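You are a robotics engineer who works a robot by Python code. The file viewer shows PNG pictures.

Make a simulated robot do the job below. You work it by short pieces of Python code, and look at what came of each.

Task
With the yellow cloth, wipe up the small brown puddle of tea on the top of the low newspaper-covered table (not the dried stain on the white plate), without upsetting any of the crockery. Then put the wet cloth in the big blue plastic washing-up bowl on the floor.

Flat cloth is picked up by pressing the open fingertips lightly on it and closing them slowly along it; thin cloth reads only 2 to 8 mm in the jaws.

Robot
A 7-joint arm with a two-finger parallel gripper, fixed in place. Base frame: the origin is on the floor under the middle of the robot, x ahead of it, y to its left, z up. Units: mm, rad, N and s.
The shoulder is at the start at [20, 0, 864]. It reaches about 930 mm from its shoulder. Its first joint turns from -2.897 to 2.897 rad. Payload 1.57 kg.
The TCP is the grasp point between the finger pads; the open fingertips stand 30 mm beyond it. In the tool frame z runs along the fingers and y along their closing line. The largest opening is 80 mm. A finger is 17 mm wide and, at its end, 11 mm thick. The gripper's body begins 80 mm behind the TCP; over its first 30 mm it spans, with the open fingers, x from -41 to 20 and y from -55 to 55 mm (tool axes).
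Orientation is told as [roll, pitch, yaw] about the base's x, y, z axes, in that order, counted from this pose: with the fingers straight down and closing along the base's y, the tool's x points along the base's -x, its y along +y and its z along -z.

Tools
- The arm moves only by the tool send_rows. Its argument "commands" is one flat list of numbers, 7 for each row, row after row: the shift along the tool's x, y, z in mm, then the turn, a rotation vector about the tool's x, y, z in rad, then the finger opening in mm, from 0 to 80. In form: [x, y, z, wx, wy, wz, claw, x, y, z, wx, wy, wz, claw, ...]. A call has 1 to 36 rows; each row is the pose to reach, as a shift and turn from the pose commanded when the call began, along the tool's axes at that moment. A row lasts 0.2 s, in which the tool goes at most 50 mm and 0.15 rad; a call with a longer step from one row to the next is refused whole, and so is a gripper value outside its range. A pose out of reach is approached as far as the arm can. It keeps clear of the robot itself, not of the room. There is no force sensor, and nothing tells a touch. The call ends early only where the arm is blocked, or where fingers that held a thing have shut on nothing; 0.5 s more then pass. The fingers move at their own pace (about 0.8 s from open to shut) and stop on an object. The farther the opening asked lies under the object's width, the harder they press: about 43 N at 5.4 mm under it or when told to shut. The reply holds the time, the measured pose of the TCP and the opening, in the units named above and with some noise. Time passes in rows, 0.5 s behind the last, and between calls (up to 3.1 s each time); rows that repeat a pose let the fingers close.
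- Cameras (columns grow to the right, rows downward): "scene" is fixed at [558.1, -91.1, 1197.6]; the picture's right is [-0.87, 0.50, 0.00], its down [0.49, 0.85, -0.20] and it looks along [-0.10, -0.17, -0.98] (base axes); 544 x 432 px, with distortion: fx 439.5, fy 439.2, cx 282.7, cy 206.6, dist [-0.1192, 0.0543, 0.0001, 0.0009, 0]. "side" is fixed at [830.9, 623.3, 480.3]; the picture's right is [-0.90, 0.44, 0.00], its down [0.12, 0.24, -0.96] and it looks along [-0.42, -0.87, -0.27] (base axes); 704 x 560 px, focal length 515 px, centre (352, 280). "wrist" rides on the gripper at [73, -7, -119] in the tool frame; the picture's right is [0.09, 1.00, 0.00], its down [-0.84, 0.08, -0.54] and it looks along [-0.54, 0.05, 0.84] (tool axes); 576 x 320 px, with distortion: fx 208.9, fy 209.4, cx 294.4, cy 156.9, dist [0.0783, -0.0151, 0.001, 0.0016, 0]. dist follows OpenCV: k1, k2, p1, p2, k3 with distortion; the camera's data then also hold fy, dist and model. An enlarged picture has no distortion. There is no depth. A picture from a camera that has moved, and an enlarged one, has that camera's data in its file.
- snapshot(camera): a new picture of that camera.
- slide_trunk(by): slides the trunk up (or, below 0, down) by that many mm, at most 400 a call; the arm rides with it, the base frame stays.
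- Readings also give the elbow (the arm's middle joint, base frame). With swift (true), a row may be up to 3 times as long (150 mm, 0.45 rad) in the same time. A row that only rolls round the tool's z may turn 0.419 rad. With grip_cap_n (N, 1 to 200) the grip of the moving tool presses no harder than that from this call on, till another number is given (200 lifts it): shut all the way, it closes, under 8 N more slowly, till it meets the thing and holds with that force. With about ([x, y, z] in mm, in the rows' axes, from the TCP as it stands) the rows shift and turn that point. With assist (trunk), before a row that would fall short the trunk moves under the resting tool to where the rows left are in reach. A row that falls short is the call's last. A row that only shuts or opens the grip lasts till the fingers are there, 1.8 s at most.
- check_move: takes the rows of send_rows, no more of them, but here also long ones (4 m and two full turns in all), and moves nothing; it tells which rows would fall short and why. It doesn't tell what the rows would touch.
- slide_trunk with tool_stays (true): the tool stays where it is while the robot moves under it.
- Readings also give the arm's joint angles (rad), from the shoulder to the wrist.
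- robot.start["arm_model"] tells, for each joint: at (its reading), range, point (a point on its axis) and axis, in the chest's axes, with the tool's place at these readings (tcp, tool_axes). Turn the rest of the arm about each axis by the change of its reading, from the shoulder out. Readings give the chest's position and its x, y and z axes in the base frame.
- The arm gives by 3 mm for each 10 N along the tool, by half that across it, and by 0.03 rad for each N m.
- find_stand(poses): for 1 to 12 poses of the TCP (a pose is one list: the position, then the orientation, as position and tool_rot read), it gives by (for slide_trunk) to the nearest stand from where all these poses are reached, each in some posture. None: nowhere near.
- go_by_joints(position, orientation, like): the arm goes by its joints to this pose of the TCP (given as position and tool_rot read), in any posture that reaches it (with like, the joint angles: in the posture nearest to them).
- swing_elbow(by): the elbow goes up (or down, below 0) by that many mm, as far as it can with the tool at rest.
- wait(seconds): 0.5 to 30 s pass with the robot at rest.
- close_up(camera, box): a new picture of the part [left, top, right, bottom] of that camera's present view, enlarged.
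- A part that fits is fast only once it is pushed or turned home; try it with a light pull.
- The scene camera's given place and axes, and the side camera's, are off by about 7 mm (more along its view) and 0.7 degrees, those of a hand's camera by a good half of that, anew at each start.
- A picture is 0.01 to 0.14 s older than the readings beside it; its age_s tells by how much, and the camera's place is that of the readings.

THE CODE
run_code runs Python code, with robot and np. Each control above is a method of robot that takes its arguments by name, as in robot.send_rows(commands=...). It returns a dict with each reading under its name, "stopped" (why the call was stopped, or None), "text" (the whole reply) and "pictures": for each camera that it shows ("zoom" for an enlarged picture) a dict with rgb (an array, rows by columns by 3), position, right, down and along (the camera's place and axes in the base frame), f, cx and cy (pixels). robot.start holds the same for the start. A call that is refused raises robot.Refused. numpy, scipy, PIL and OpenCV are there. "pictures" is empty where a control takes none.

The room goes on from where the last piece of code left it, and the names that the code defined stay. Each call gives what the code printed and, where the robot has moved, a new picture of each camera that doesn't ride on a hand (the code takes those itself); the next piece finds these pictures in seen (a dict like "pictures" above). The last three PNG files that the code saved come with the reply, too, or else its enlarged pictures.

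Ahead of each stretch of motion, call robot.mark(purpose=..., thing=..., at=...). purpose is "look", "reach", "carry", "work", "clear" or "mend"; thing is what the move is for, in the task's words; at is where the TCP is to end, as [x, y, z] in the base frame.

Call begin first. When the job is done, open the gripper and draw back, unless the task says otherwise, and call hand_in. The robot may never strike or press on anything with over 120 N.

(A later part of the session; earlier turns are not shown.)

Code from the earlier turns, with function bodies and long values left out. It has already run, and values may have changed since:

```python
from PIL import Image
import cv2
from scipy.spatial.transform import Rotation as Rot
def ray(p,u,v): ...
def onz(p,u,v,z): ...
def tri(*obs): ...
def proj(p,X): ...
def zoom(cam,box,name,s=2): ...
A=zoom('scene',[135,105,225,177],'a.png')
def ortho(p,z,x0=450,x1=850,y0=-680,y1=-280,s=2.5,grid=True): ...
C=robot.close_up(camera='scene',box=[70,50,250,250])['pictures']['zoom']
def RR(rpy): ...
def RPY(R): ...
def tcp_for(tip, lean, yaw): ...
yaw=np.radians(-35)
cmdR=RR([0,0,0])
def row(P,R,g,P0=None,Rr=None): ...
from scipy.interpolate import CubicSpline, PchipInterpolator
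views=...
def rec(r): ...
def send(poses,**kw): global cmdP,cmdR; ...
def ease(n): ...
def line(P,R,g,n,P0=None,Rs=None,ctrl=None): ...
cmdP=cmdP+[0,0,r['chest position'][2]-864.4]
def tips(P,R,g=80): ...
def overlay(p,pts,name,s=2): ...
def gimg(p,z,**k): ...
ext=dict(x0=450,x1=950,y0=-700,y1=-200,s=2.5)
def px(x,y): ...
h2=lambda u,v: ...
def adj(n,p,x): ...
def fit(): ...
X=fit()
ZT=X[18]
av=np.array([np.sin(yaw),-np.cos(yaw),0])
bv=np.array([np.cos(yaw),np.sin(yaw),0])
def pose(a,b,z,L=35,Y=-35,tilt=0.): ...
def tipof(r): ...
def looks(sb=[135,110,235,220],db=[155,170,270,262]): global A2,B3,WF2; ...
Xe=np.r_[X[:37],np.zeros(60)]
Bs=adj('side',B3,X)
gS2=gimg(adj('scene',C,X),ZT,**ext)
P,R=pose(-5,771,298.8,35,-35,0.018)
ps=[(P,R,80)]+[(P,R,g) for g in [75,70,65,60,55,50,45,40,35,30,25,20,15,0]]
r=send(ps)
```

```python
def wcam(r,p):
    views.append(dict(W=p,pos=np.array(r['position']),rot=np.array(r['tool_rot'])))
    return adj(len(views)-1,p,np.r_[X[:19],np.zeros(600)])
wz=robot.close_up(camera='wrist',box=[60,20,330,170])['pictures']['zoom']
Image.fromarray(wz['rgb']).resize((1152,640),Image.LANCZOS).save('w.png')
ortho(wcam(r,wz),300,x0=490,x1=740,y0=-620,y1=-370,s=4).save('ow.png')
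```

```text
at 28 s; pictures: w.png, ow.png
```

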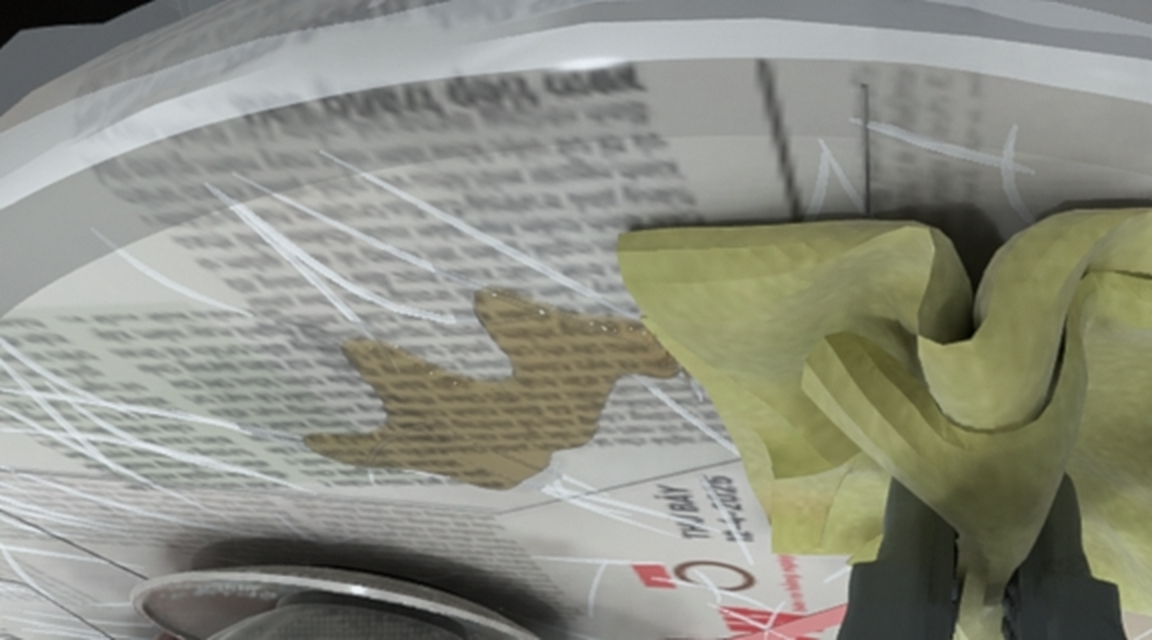

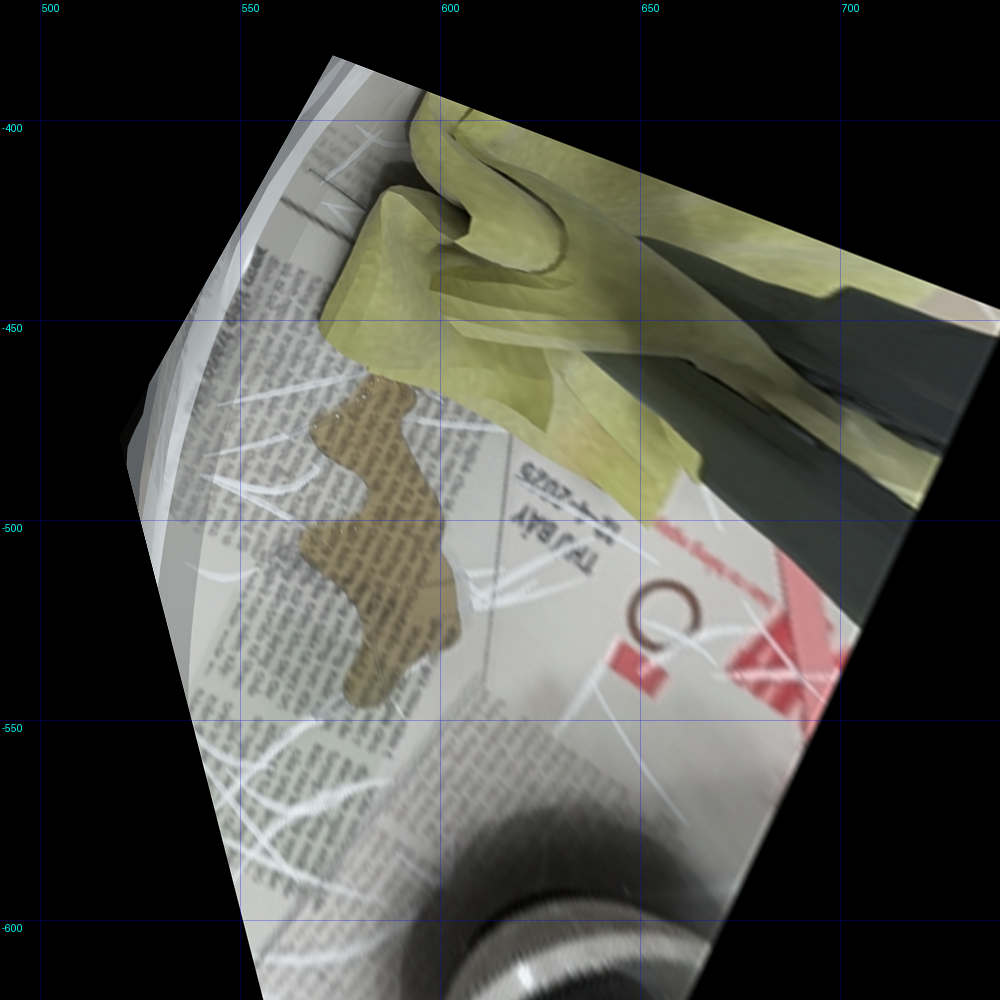

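```python
def stroke(keys,n):
    K=np.array(keys,float);d=np.r_[0,np.cumsum(np.linalg.norm(np.diff(K[:,:3],axis=0),axis=1))]
    f=PchipInterpolator(d/d[-1],K)
    v=np.minimum(1,np.minimum(np.arange(1,n+1),np.arange(n,0,-1))/3);s=np.cumsum(v)/v.sum()
    return [pose(*f(t))+(0,) for t in s]
k_end=(122,773,299.5,37,-41,0)
ps=stroke([(-5,771,298.8,35,-35,0.018),(15,768,299.5,35,-35,0.012),(48,765,299.5,35,-36,0),(88,773,299.5,35.5,-38,0),k_end],30)
print(max(np.linalg.norm(P-225*R[:,2]-[20,1,820]) for P,R,g in ps))
chk=robot.check_move(commands=sum([row(*p) for p in ps],[]))['text'];print(chk)
if chk.startswith('every'):
    robot.mark(purpose='work',thing='small brown puddle of tea',at=[float(v) for v in ps[-1][0]])
    r=send(ps);print(tipof(r))
    looks(sb=[115,70,235,190])
```

```text
696.4481828079008
every row is in reach
t: 34.8
position: [555.8, -534.8, 331.5]
tool_rot: [-0.001, -0.648, -0.712]
grip_width: 7.1
joint angles: [0.822, 1.785, 0.084, 0.513, 0.051, 0.202, -0.202]
elbow: [255.2, -252.9, 709.5]
joints allow a turn about the tool's z of: [3.665, -3.316]
trunk travel left (down, up): [0.0, 480.0]
chest position: [0.2, 1.1, 819.8]
chest axes: [[1.0, 0.0, 0.0001], [0.0, 1.0, -0.0002], [-0.0001, 0.0002, 1.0]]
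cmd [ 554.7 -535.9  328.6] [-0.    -0.646 -0.716]
[120.5 773.3 302.5]
at 35 s; pictures: scene, side, a.png, b.png, w.png
```

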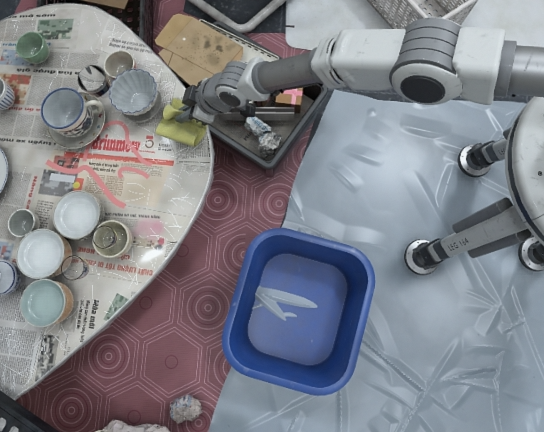

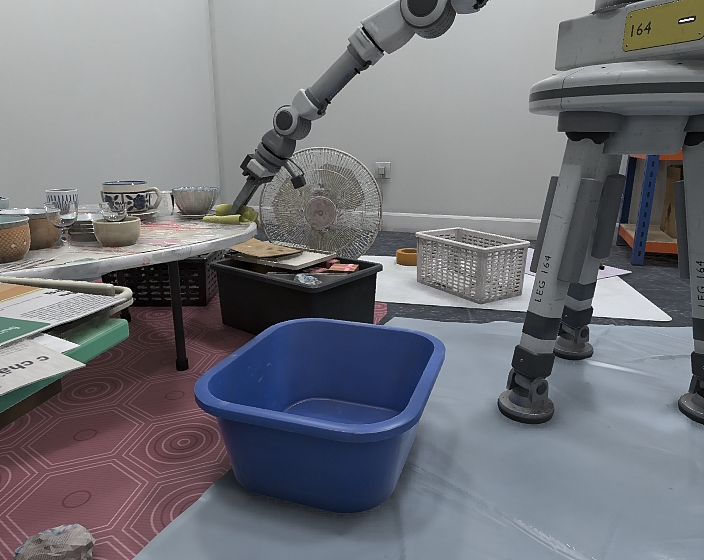

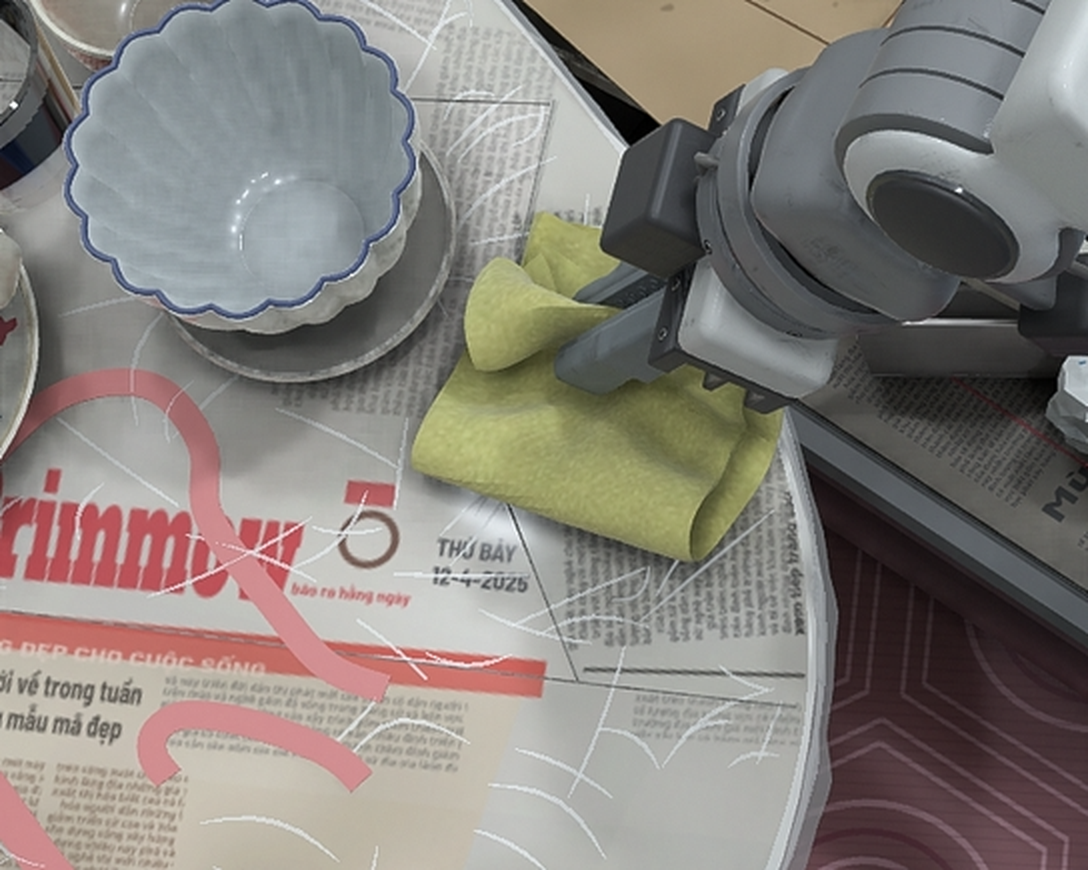

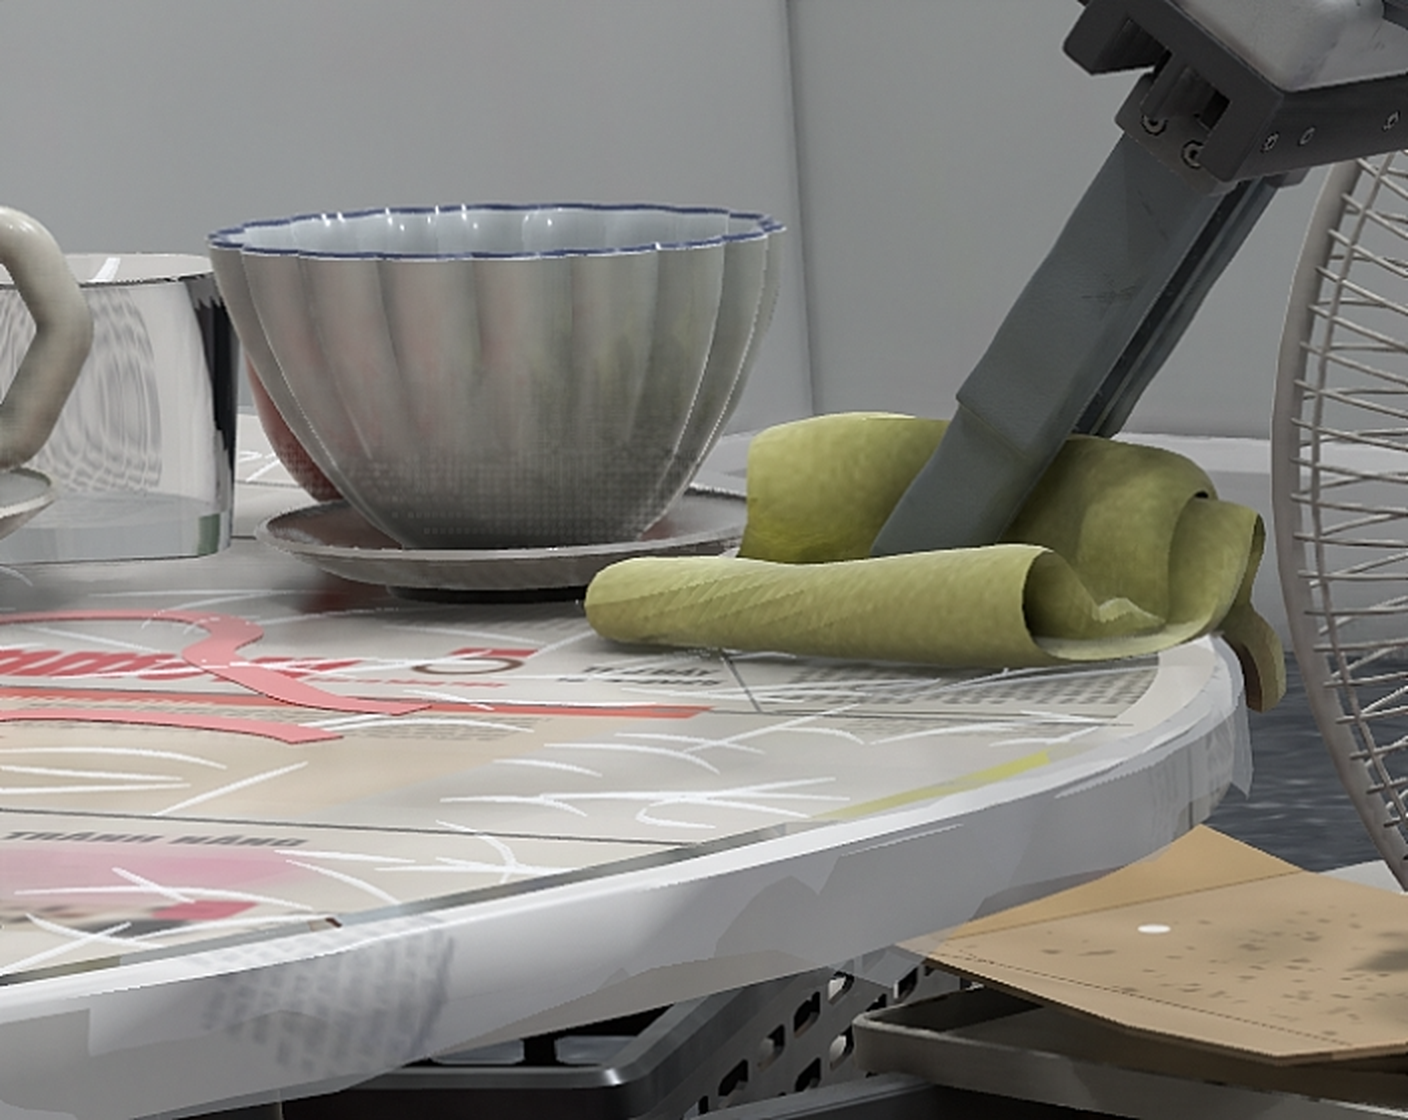

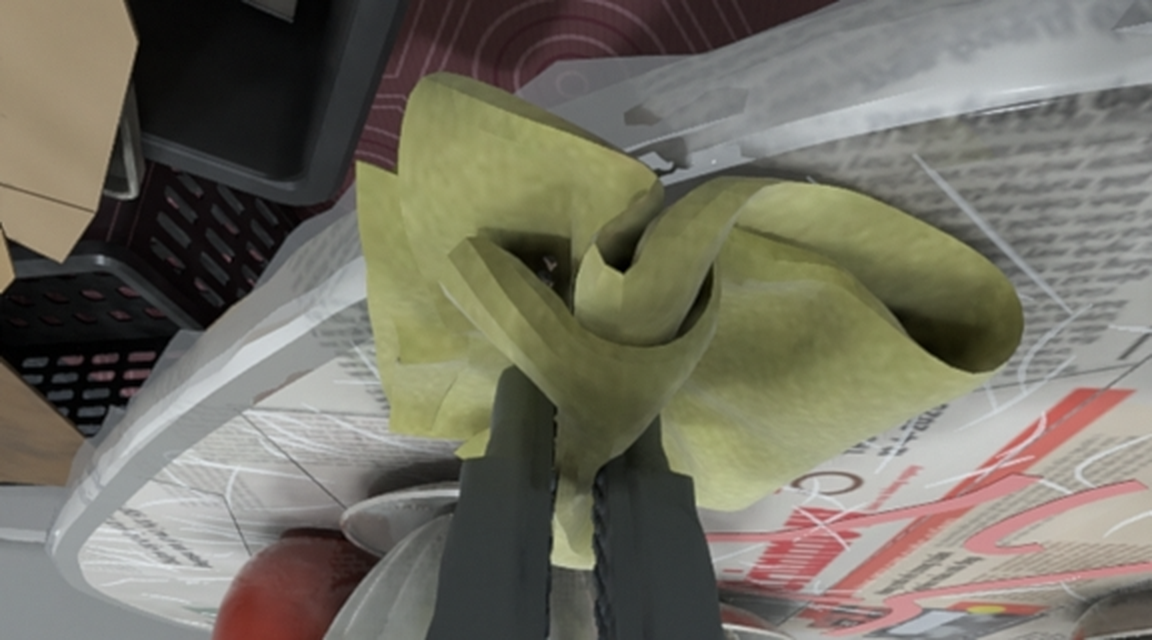

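```python
k2=(0,776,299.8,35,-35,0)
ps=stroke([k_end,(90,781,299.5,36.5,-39,0),(45,774,299.5,35,-36,0),k2],26)
print(max(np.linalg.norm(P-225*R[:,2]-[20,1,820]) for P,R,g in ps))
chk=robot.check_move(commands=sum([row(*p) for p in ps],[]))['text'];print(chk)
if chk.startswith('every'):
    robot.mark(purpose='work',thing='small brown puddle of tea',at=[float(v) for v in ps[-1][0]])
    r=send(ps);print(tipof(r))
    zoom('scene',[130,85,230,165],'a.png');zoom('side',[155,180,270,272],'b.png');wz=zoom('wrist',[60,20,330,170],'w.png')
```

```text
700.2558902151477
every row is in reach
t: 40.5
position: [627.8, -439.5, 332.4]
tool_rot: [0.002, -0.612, -0.615]
grip_width: 7.1
joint angles: [0.628, 1.756, -0.005, 0.559, 0.065, 0.216, -0.07]
elbow: [302.2, -205.3, 719.8]
joints allow a turn about the tool's z of: [3.665, -3.491]
trunk travel left (down, up): [0.0, 480.0]
chest position: [0.2, 1.1, 819.8]
chest axes: [[1.0, 0.0, 0.0002], [0.0, 1.0, -0.0002], [-0.0002, 0.0002, 1.0]]
cmd [ 627.3 -439.2  329.2] [-0.    -0.611 -0.611]
[ -0.1 776.6 303. ]
at 41 s; pictures: scene, side, a.png, b.png, w.png
```

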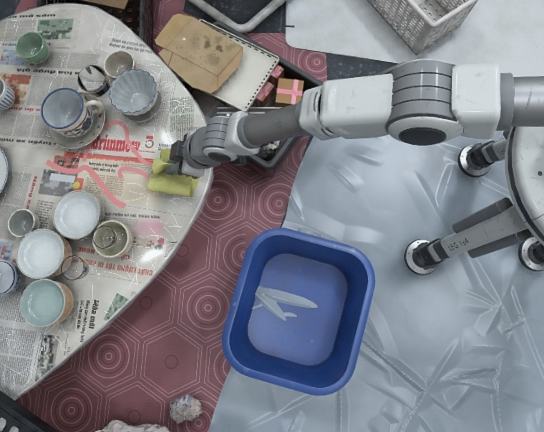

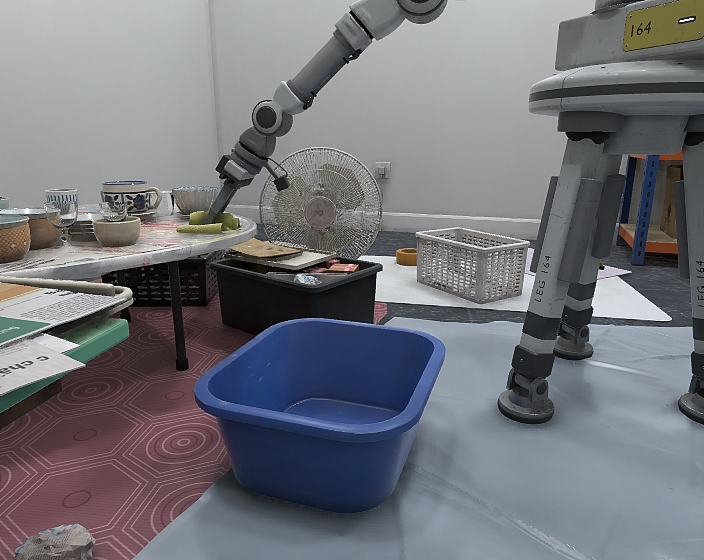

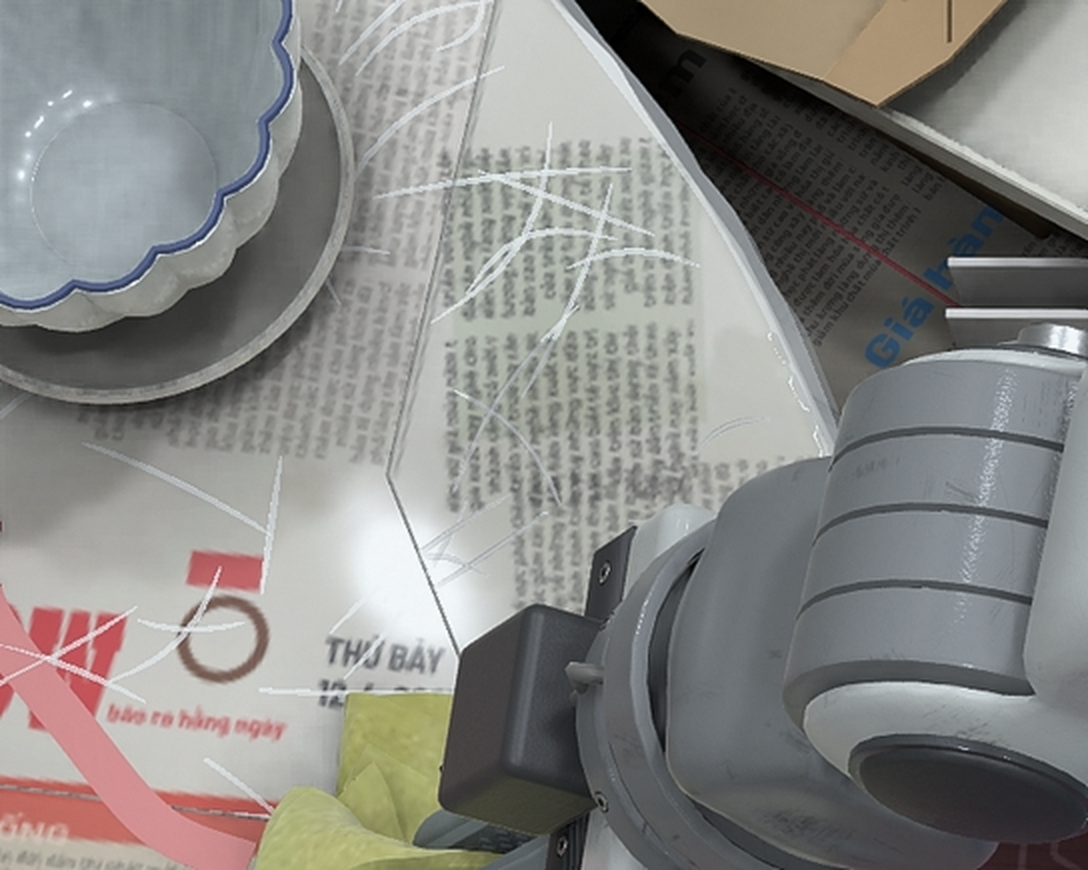

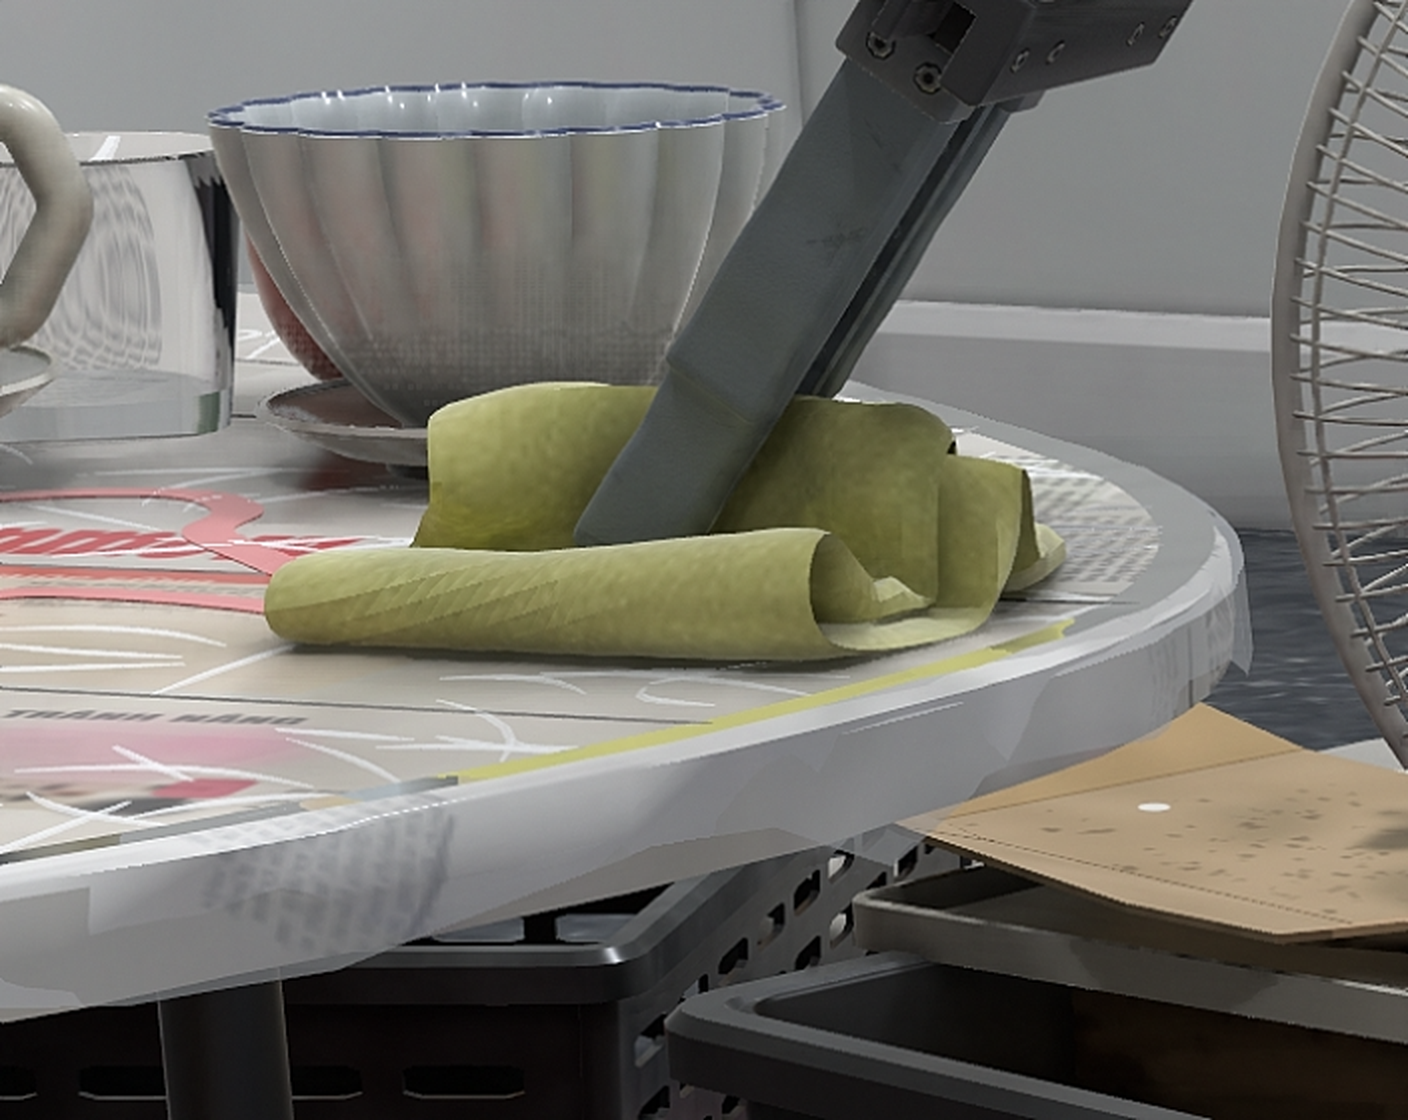

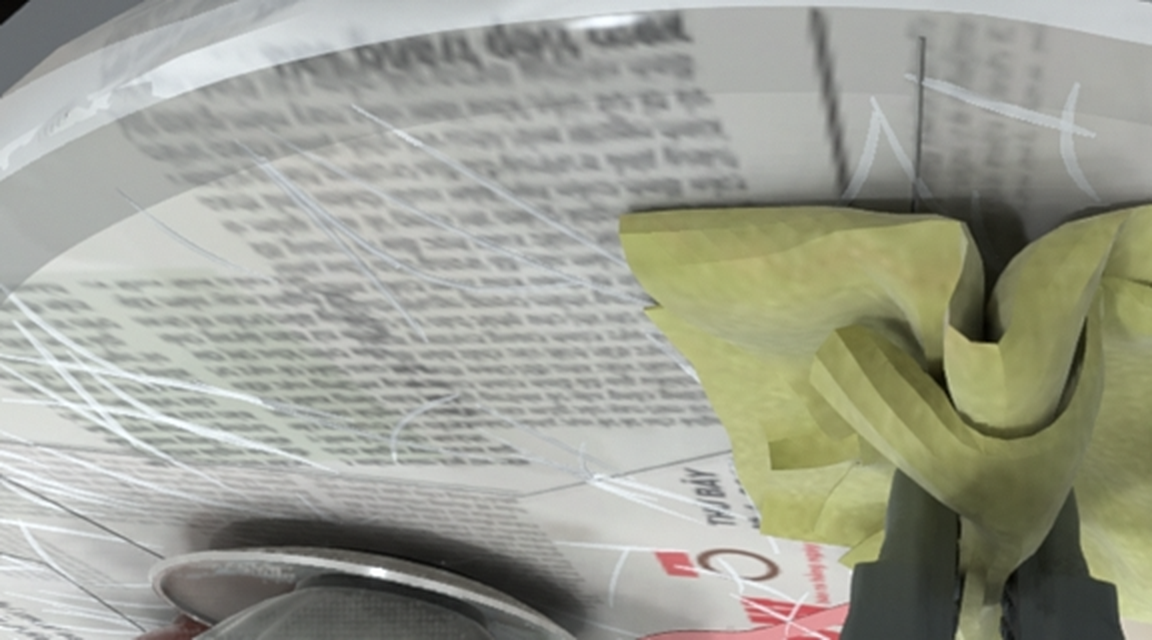

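```python
A5=robot.close_up(camera='scene',box=[135,105,225,177])['pictures']['zoom']
def sat(p):
    a=cv2.GaussianBlur(p['rgb'].astype('f'),(0,0),2);return np.clip((a[...,0]-a[...,2])*6+60,0,255).astype('uint8')
Image.fromarray(np.vstack([np.hstack([A['rgb'],A5['rgb']]),np.repeat(np.hstack([sat(A),sat(A5)])[...,None],3,2)])).save('cmp.png')
BW=zoom('scene',[200,215,400,405],'bw.png');BS=zoom('side',[180,300,460,520],'bs.png',1)
Sa=adj('scene',seen['scene'],X);Da=adj('side',seen['side'],X)
def bowlmask(p):
    a=p['rgb'].astype(int);m=((a[...,2]-a[...,0]>45)&(a[...,2]-a[...,1]>28)).astype('uint8')
    c=max(cv2.findContours(m,cv2.RETR_EXTERNAL,cv2.CHAIN_APPROX_NONE)[0],key=cv2.contourArea);return c[:,0]
c=bowlmask(Sa)
for z in [150,160,170]:
    pts=np.array([onz(Sa,u,v,z) for u,v in c[::4]]);uv=proj(Da,pts)
    print(z,cv2.minAreaRect(pts[:,:2].astype('f')),uv.min(0),uv.max(0))
for L in [0,10,15,20]:
    for z in [140,125,115,105]:
        print(L,z,robot.check_move(commands=row([530,-42,z],RR([0,-np.radians(L),-0.1]),0))['text'][:110])
```

```text
150 ((545.86279296875, -51.54571533203125), (358.6418762207031, 317.27252197265625), 44.79829788208008) [195.24184895 317.70213856] [443.07669223 430.93234969]
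160 ((545.9418334960938, -51.889068603515625), (355.2317810058594, 314.25579833984375), 44.79829788208008) [195.97943342 313.00402625] [442.18669292 422.33762532]
170 ((546.02099609375, -52.23252868652344), (351.8216857910156, 311.2390441894531), 44.79829406738281) [196.72044425 308.26539683] [441.29057173 413.72597017]
0 140 every row is in reach
0 125 every row is in reach
0 115 would fall short: row 1 (row 1: joint 2 at its end (1 is at the shoulder); short by 19.0 mm and 0.035 rad; no 
0 105 would fall short: row 1 (row 1: joint 2 at its end (1 is at the shoulder); short by 42.0 mm and 0.07 rad; no c
10 140 every row is in reach
10 125 every row is in reach
10 115 every row is in reach
10 105 every row is in reach
15 140 every row is in reach
15 125 every row is in reach
15 115 every row is in reach
15 105 every row is in reach
20 140 every row is in reach
20 125 every row is in reach
20 115 every row is in reach
20 105 every row is in reach
at 41 s; pictures: scene, side, cmp.png, bw.png, bs.png
```

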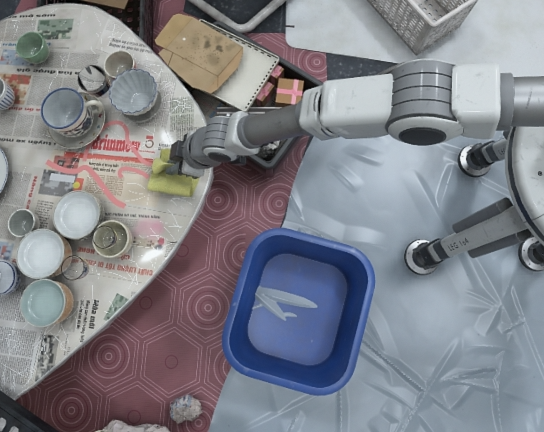

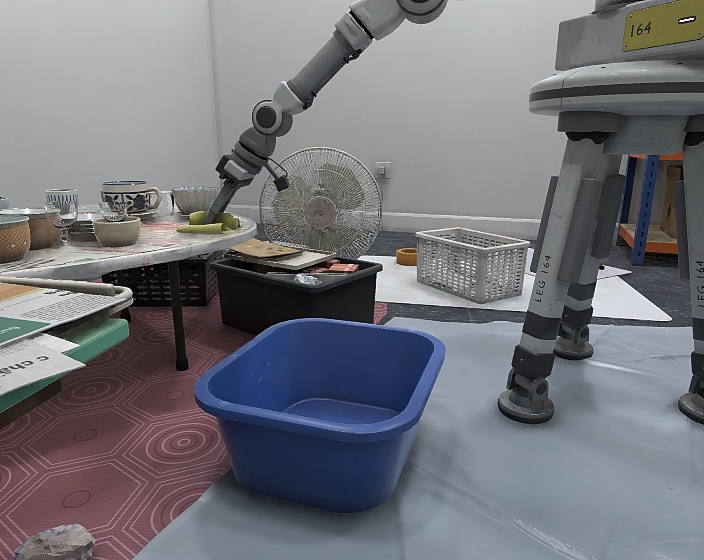

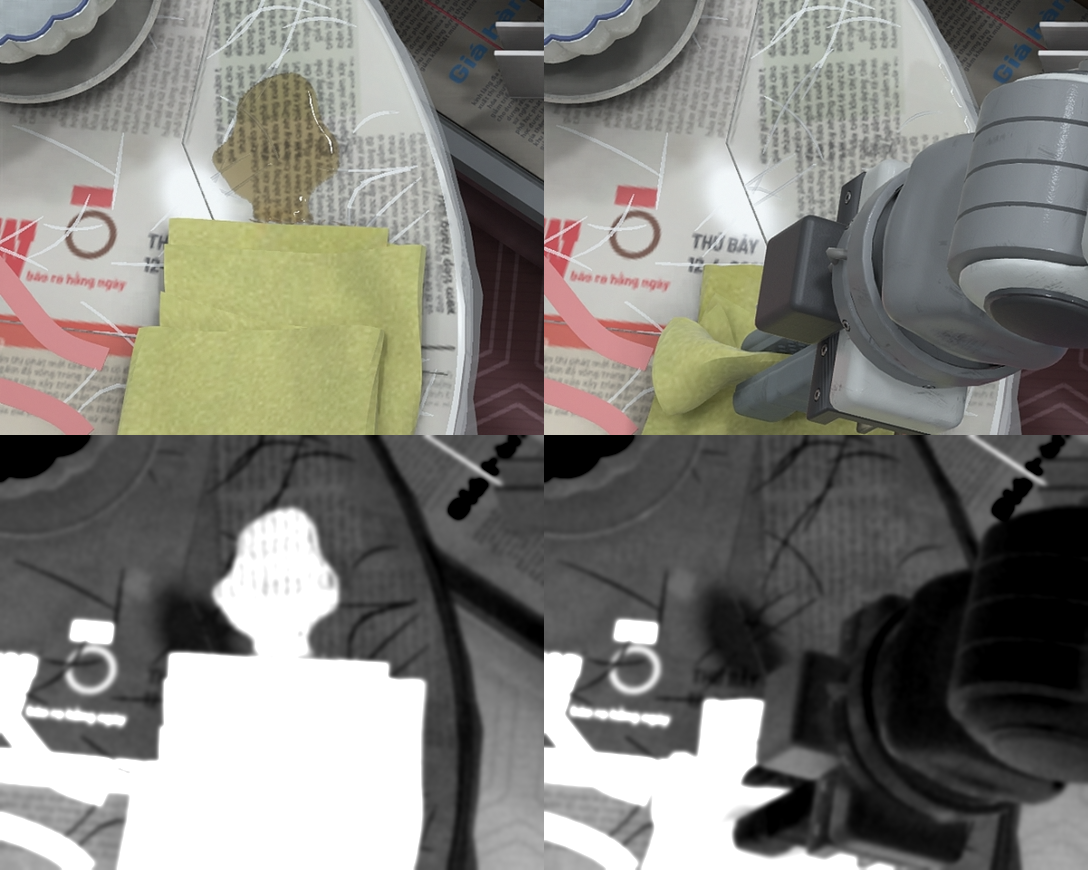

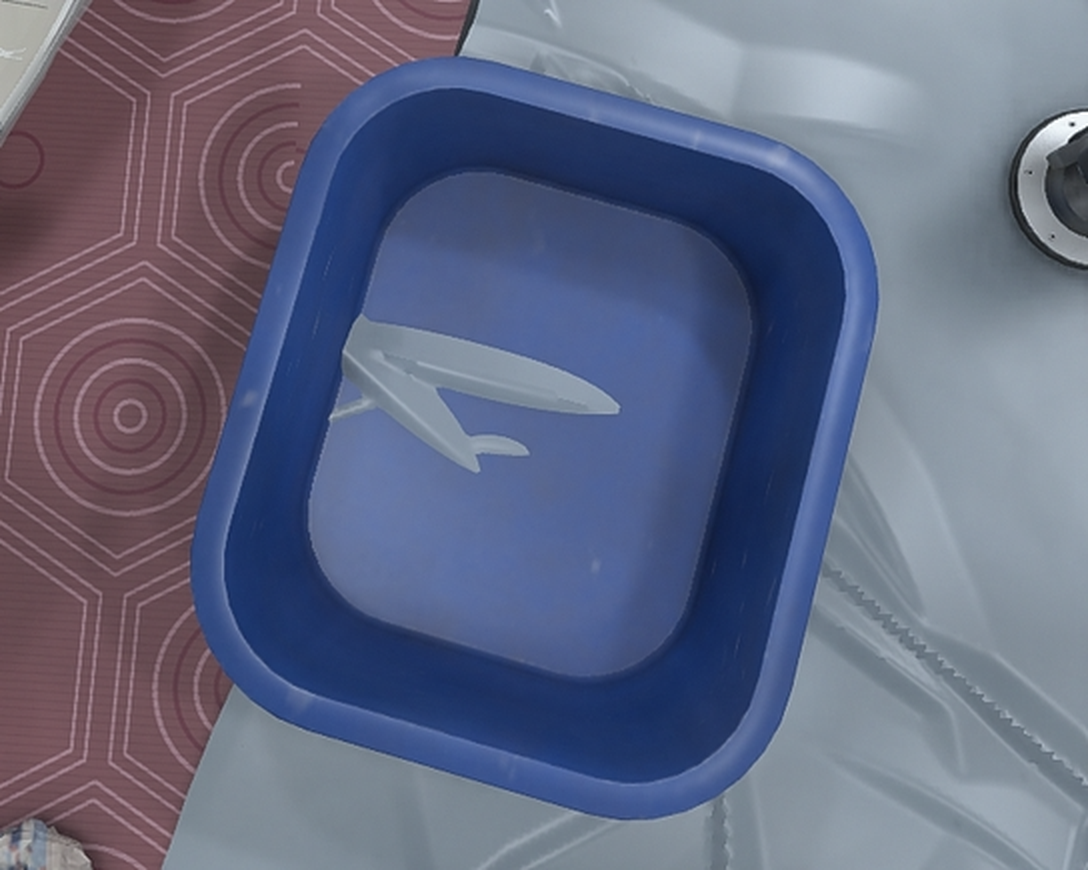

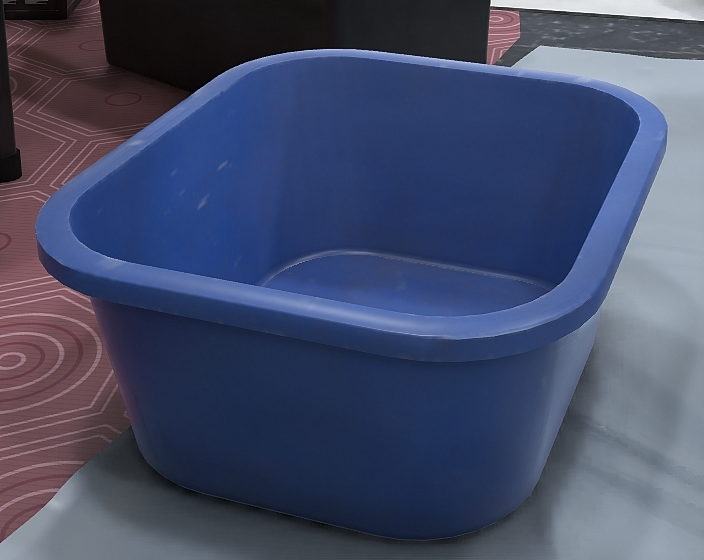

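```python
Xz=np.r_[X[:19],np.zeros(600)]
before=adj(4,views[4]['W'],Xz);after=wcam(r,wz)
e2=dict(x0=505,x1=665,y0=-600,y1=-440,s=4,grid=False)
i0=np.array(ortho(before,300,**e2));i1=np.array(ortho(after,300,**e2))
Image.fromarray(np.hstack([i0,i1])).save('cmp.png')
acc=np.mean([robot.close_up(camera='scene',box=[135,105,225,177])['pictures']['zoom']['rgb'].astype('f') for _ in range(4)],0)
ra=cv2.GaussianBlur(acc,(0,0),1.5)/cv2.GaussianBlur(A['rgb'].astype('f')+.01,(0,0),1.5)
ra/=np.median(ra[130:180,10:110].reshape(-1,3),0)
Image.fromarray(np.clip((ra-1)*900+128,0,255).astype('uint8')).resize((1088,870)).save('ratio.png')
zoom('wrist',[60,20,180,90],'w.png');
```

```text
at 41 s; pictures: cmp.png, ratio.png, w.png
```

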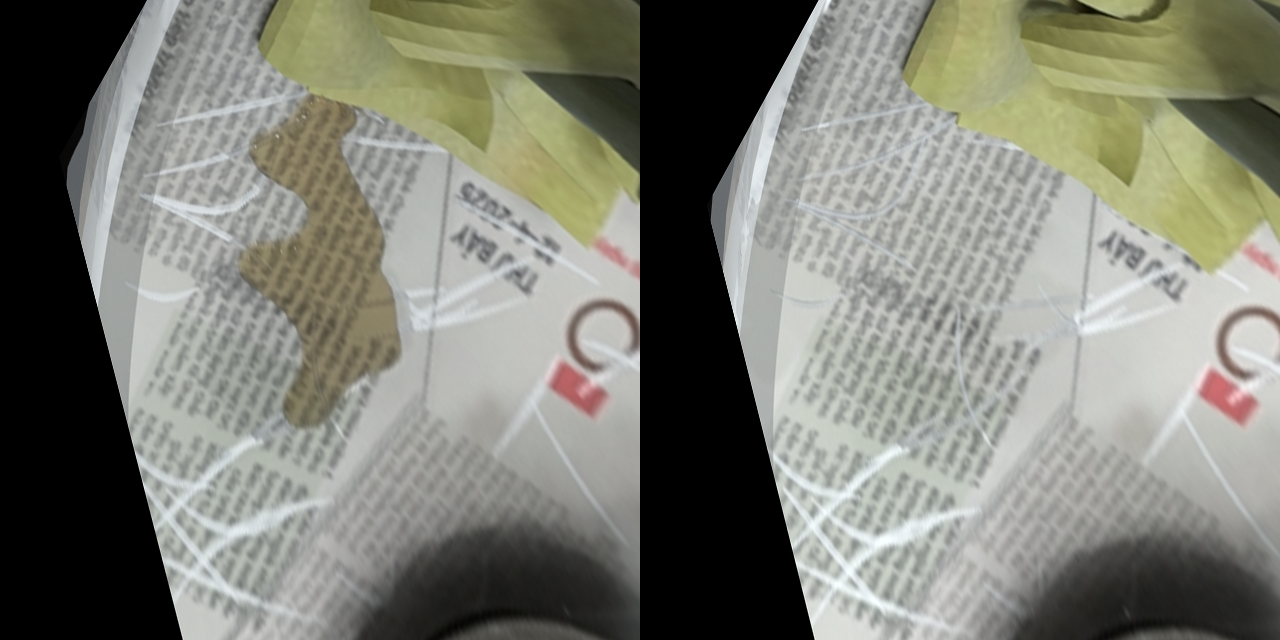

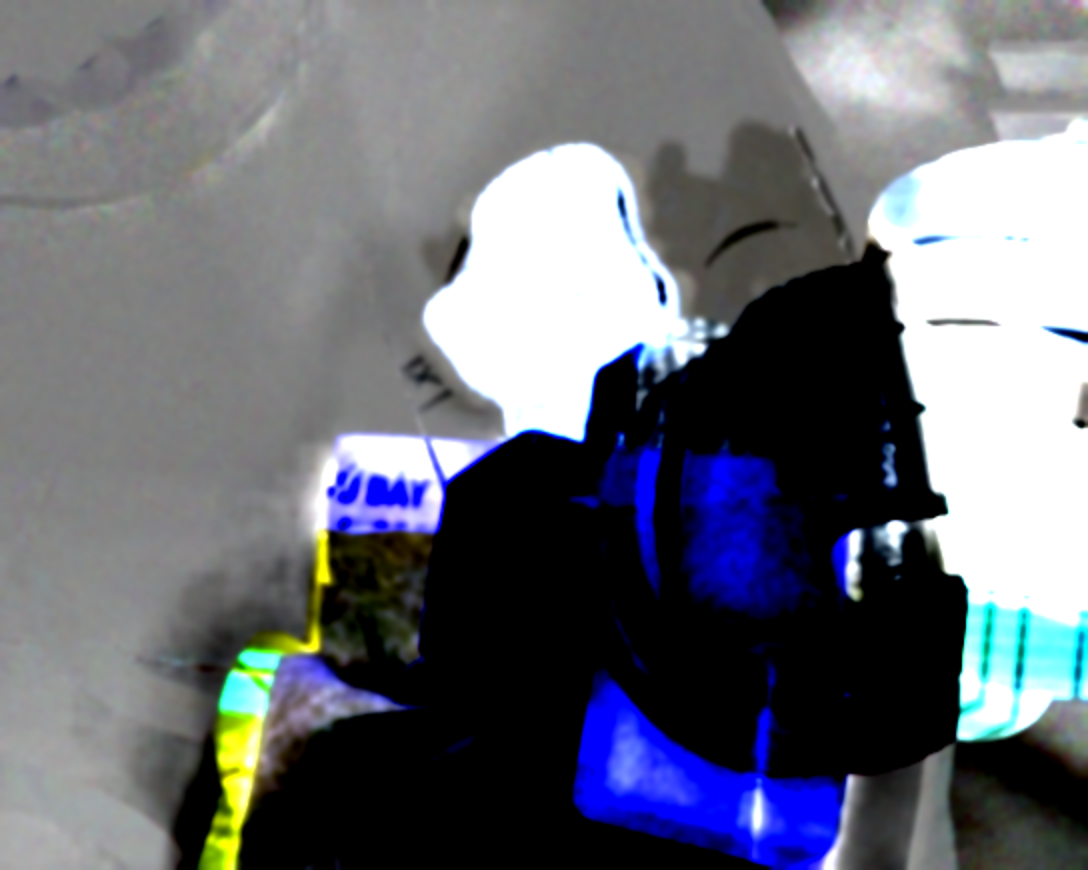

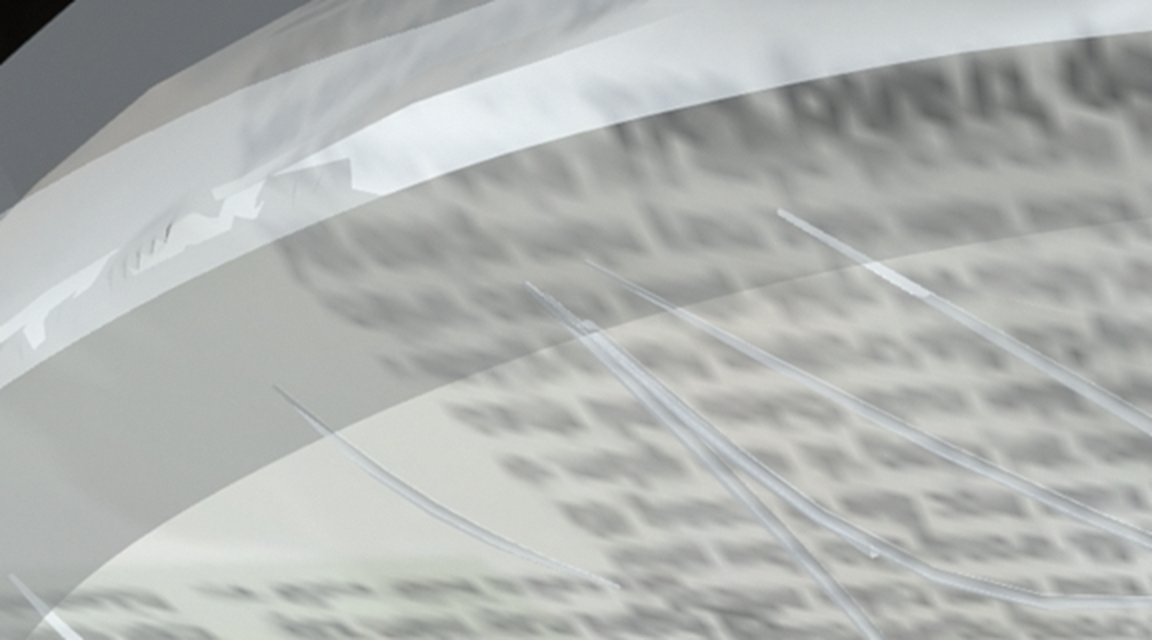

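```python
def bez(pts,R,g,n,r0=0.0):
    pts=np.array([cmdP]+list(pts),float);rv=Rot.from_matrix(cmdR.T@R).as_rotvec();out=[]
    for s in ease(n):
        q=pts.copy()
        while len(q)>1:q=q[:-1]*(1-s)+q[1:]*s
        out.append((q[0],cmdR@Rot.from_rotvec(rv*np.clip((s-r0)/(1-r0),0,1)).as_matrix(),g))
    return out
Rb=RR([0,-np.radians(16),-0.1])
ps=bez([cmdP+[-5,3,150],[560,-190,500],[535,-62,330]],Rb,0,22,0.08)
print(np.array([p[0] for p in ps]).round())
chk=robot.check_move(commands=sum([row(*p) for p in ps],[]))['text'];print(chk)
if chk.startswith('every'):
    robot.mark(purpose='carry',thing='wet yellow cloth',at=[float(v) for v in ps[-1][0]])
    r=send(ps)
    A6=zoom('scene',[120,90,240,230],'a.png');zoom('side',[150,150,470,440],'b.png',1);zoom('scene',[170,80,280,190],'c.png')
```

```text
[[ 627. -439.  332.]
 [ 627. -439.  340.]
 [ 626. -437.  351.]
 [ 625. -433.  365.]
 [ 623. -426.  382.]
 [ 619. -415.  398.]
 [ 615. -400.  414.]
 [ 610. -380.  428.]
 [ 603. -356.  439.]
 [ 596. -328.  446.]
 [ 589. -297.  450.]
 [ 581. -265.  448.]
 [ 573. -232.  443.]
 [ 565. -200.  433.]
 [ 558. -169.  420.]
 [ 552. -142.  404.]
 [ 547. -118.  387.]
 [ 542.  -98.  370.]
 [ 539.  -82.  354.]
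 [ 537.  -71.  342.]
 [ 535.  -64.  333.]
 [ 535.  -62.  330.]]
every row is in reach
t: 45.2
position: [533.3, -60.9, 330.2]
tool_rot: [0.0, -0.281, -0.104]
grip_width: 7.0
joint angles: [0.134, 1.328, 0.016, 1.625, 0.058, -0.089, -0.089]
elbow: [375.4, -45.3, 872.1]
joints allow a turn about the tool's z of: [5.236, -5.061]
trunk travel left (down, up): [0.0, 480.0]
chest position: [0.3, 1.0, 819.8]
chest axes: [[1.0, 0.0, 0.0], [0.0, 1.0, 0.0], [0.0, 0.0, 1.0]]
cmd [535. -62. 330.] [-0.    -0.279 -0.1  ]
at 46 s; pictures: scene, side, a.png, b.png, c.png
```

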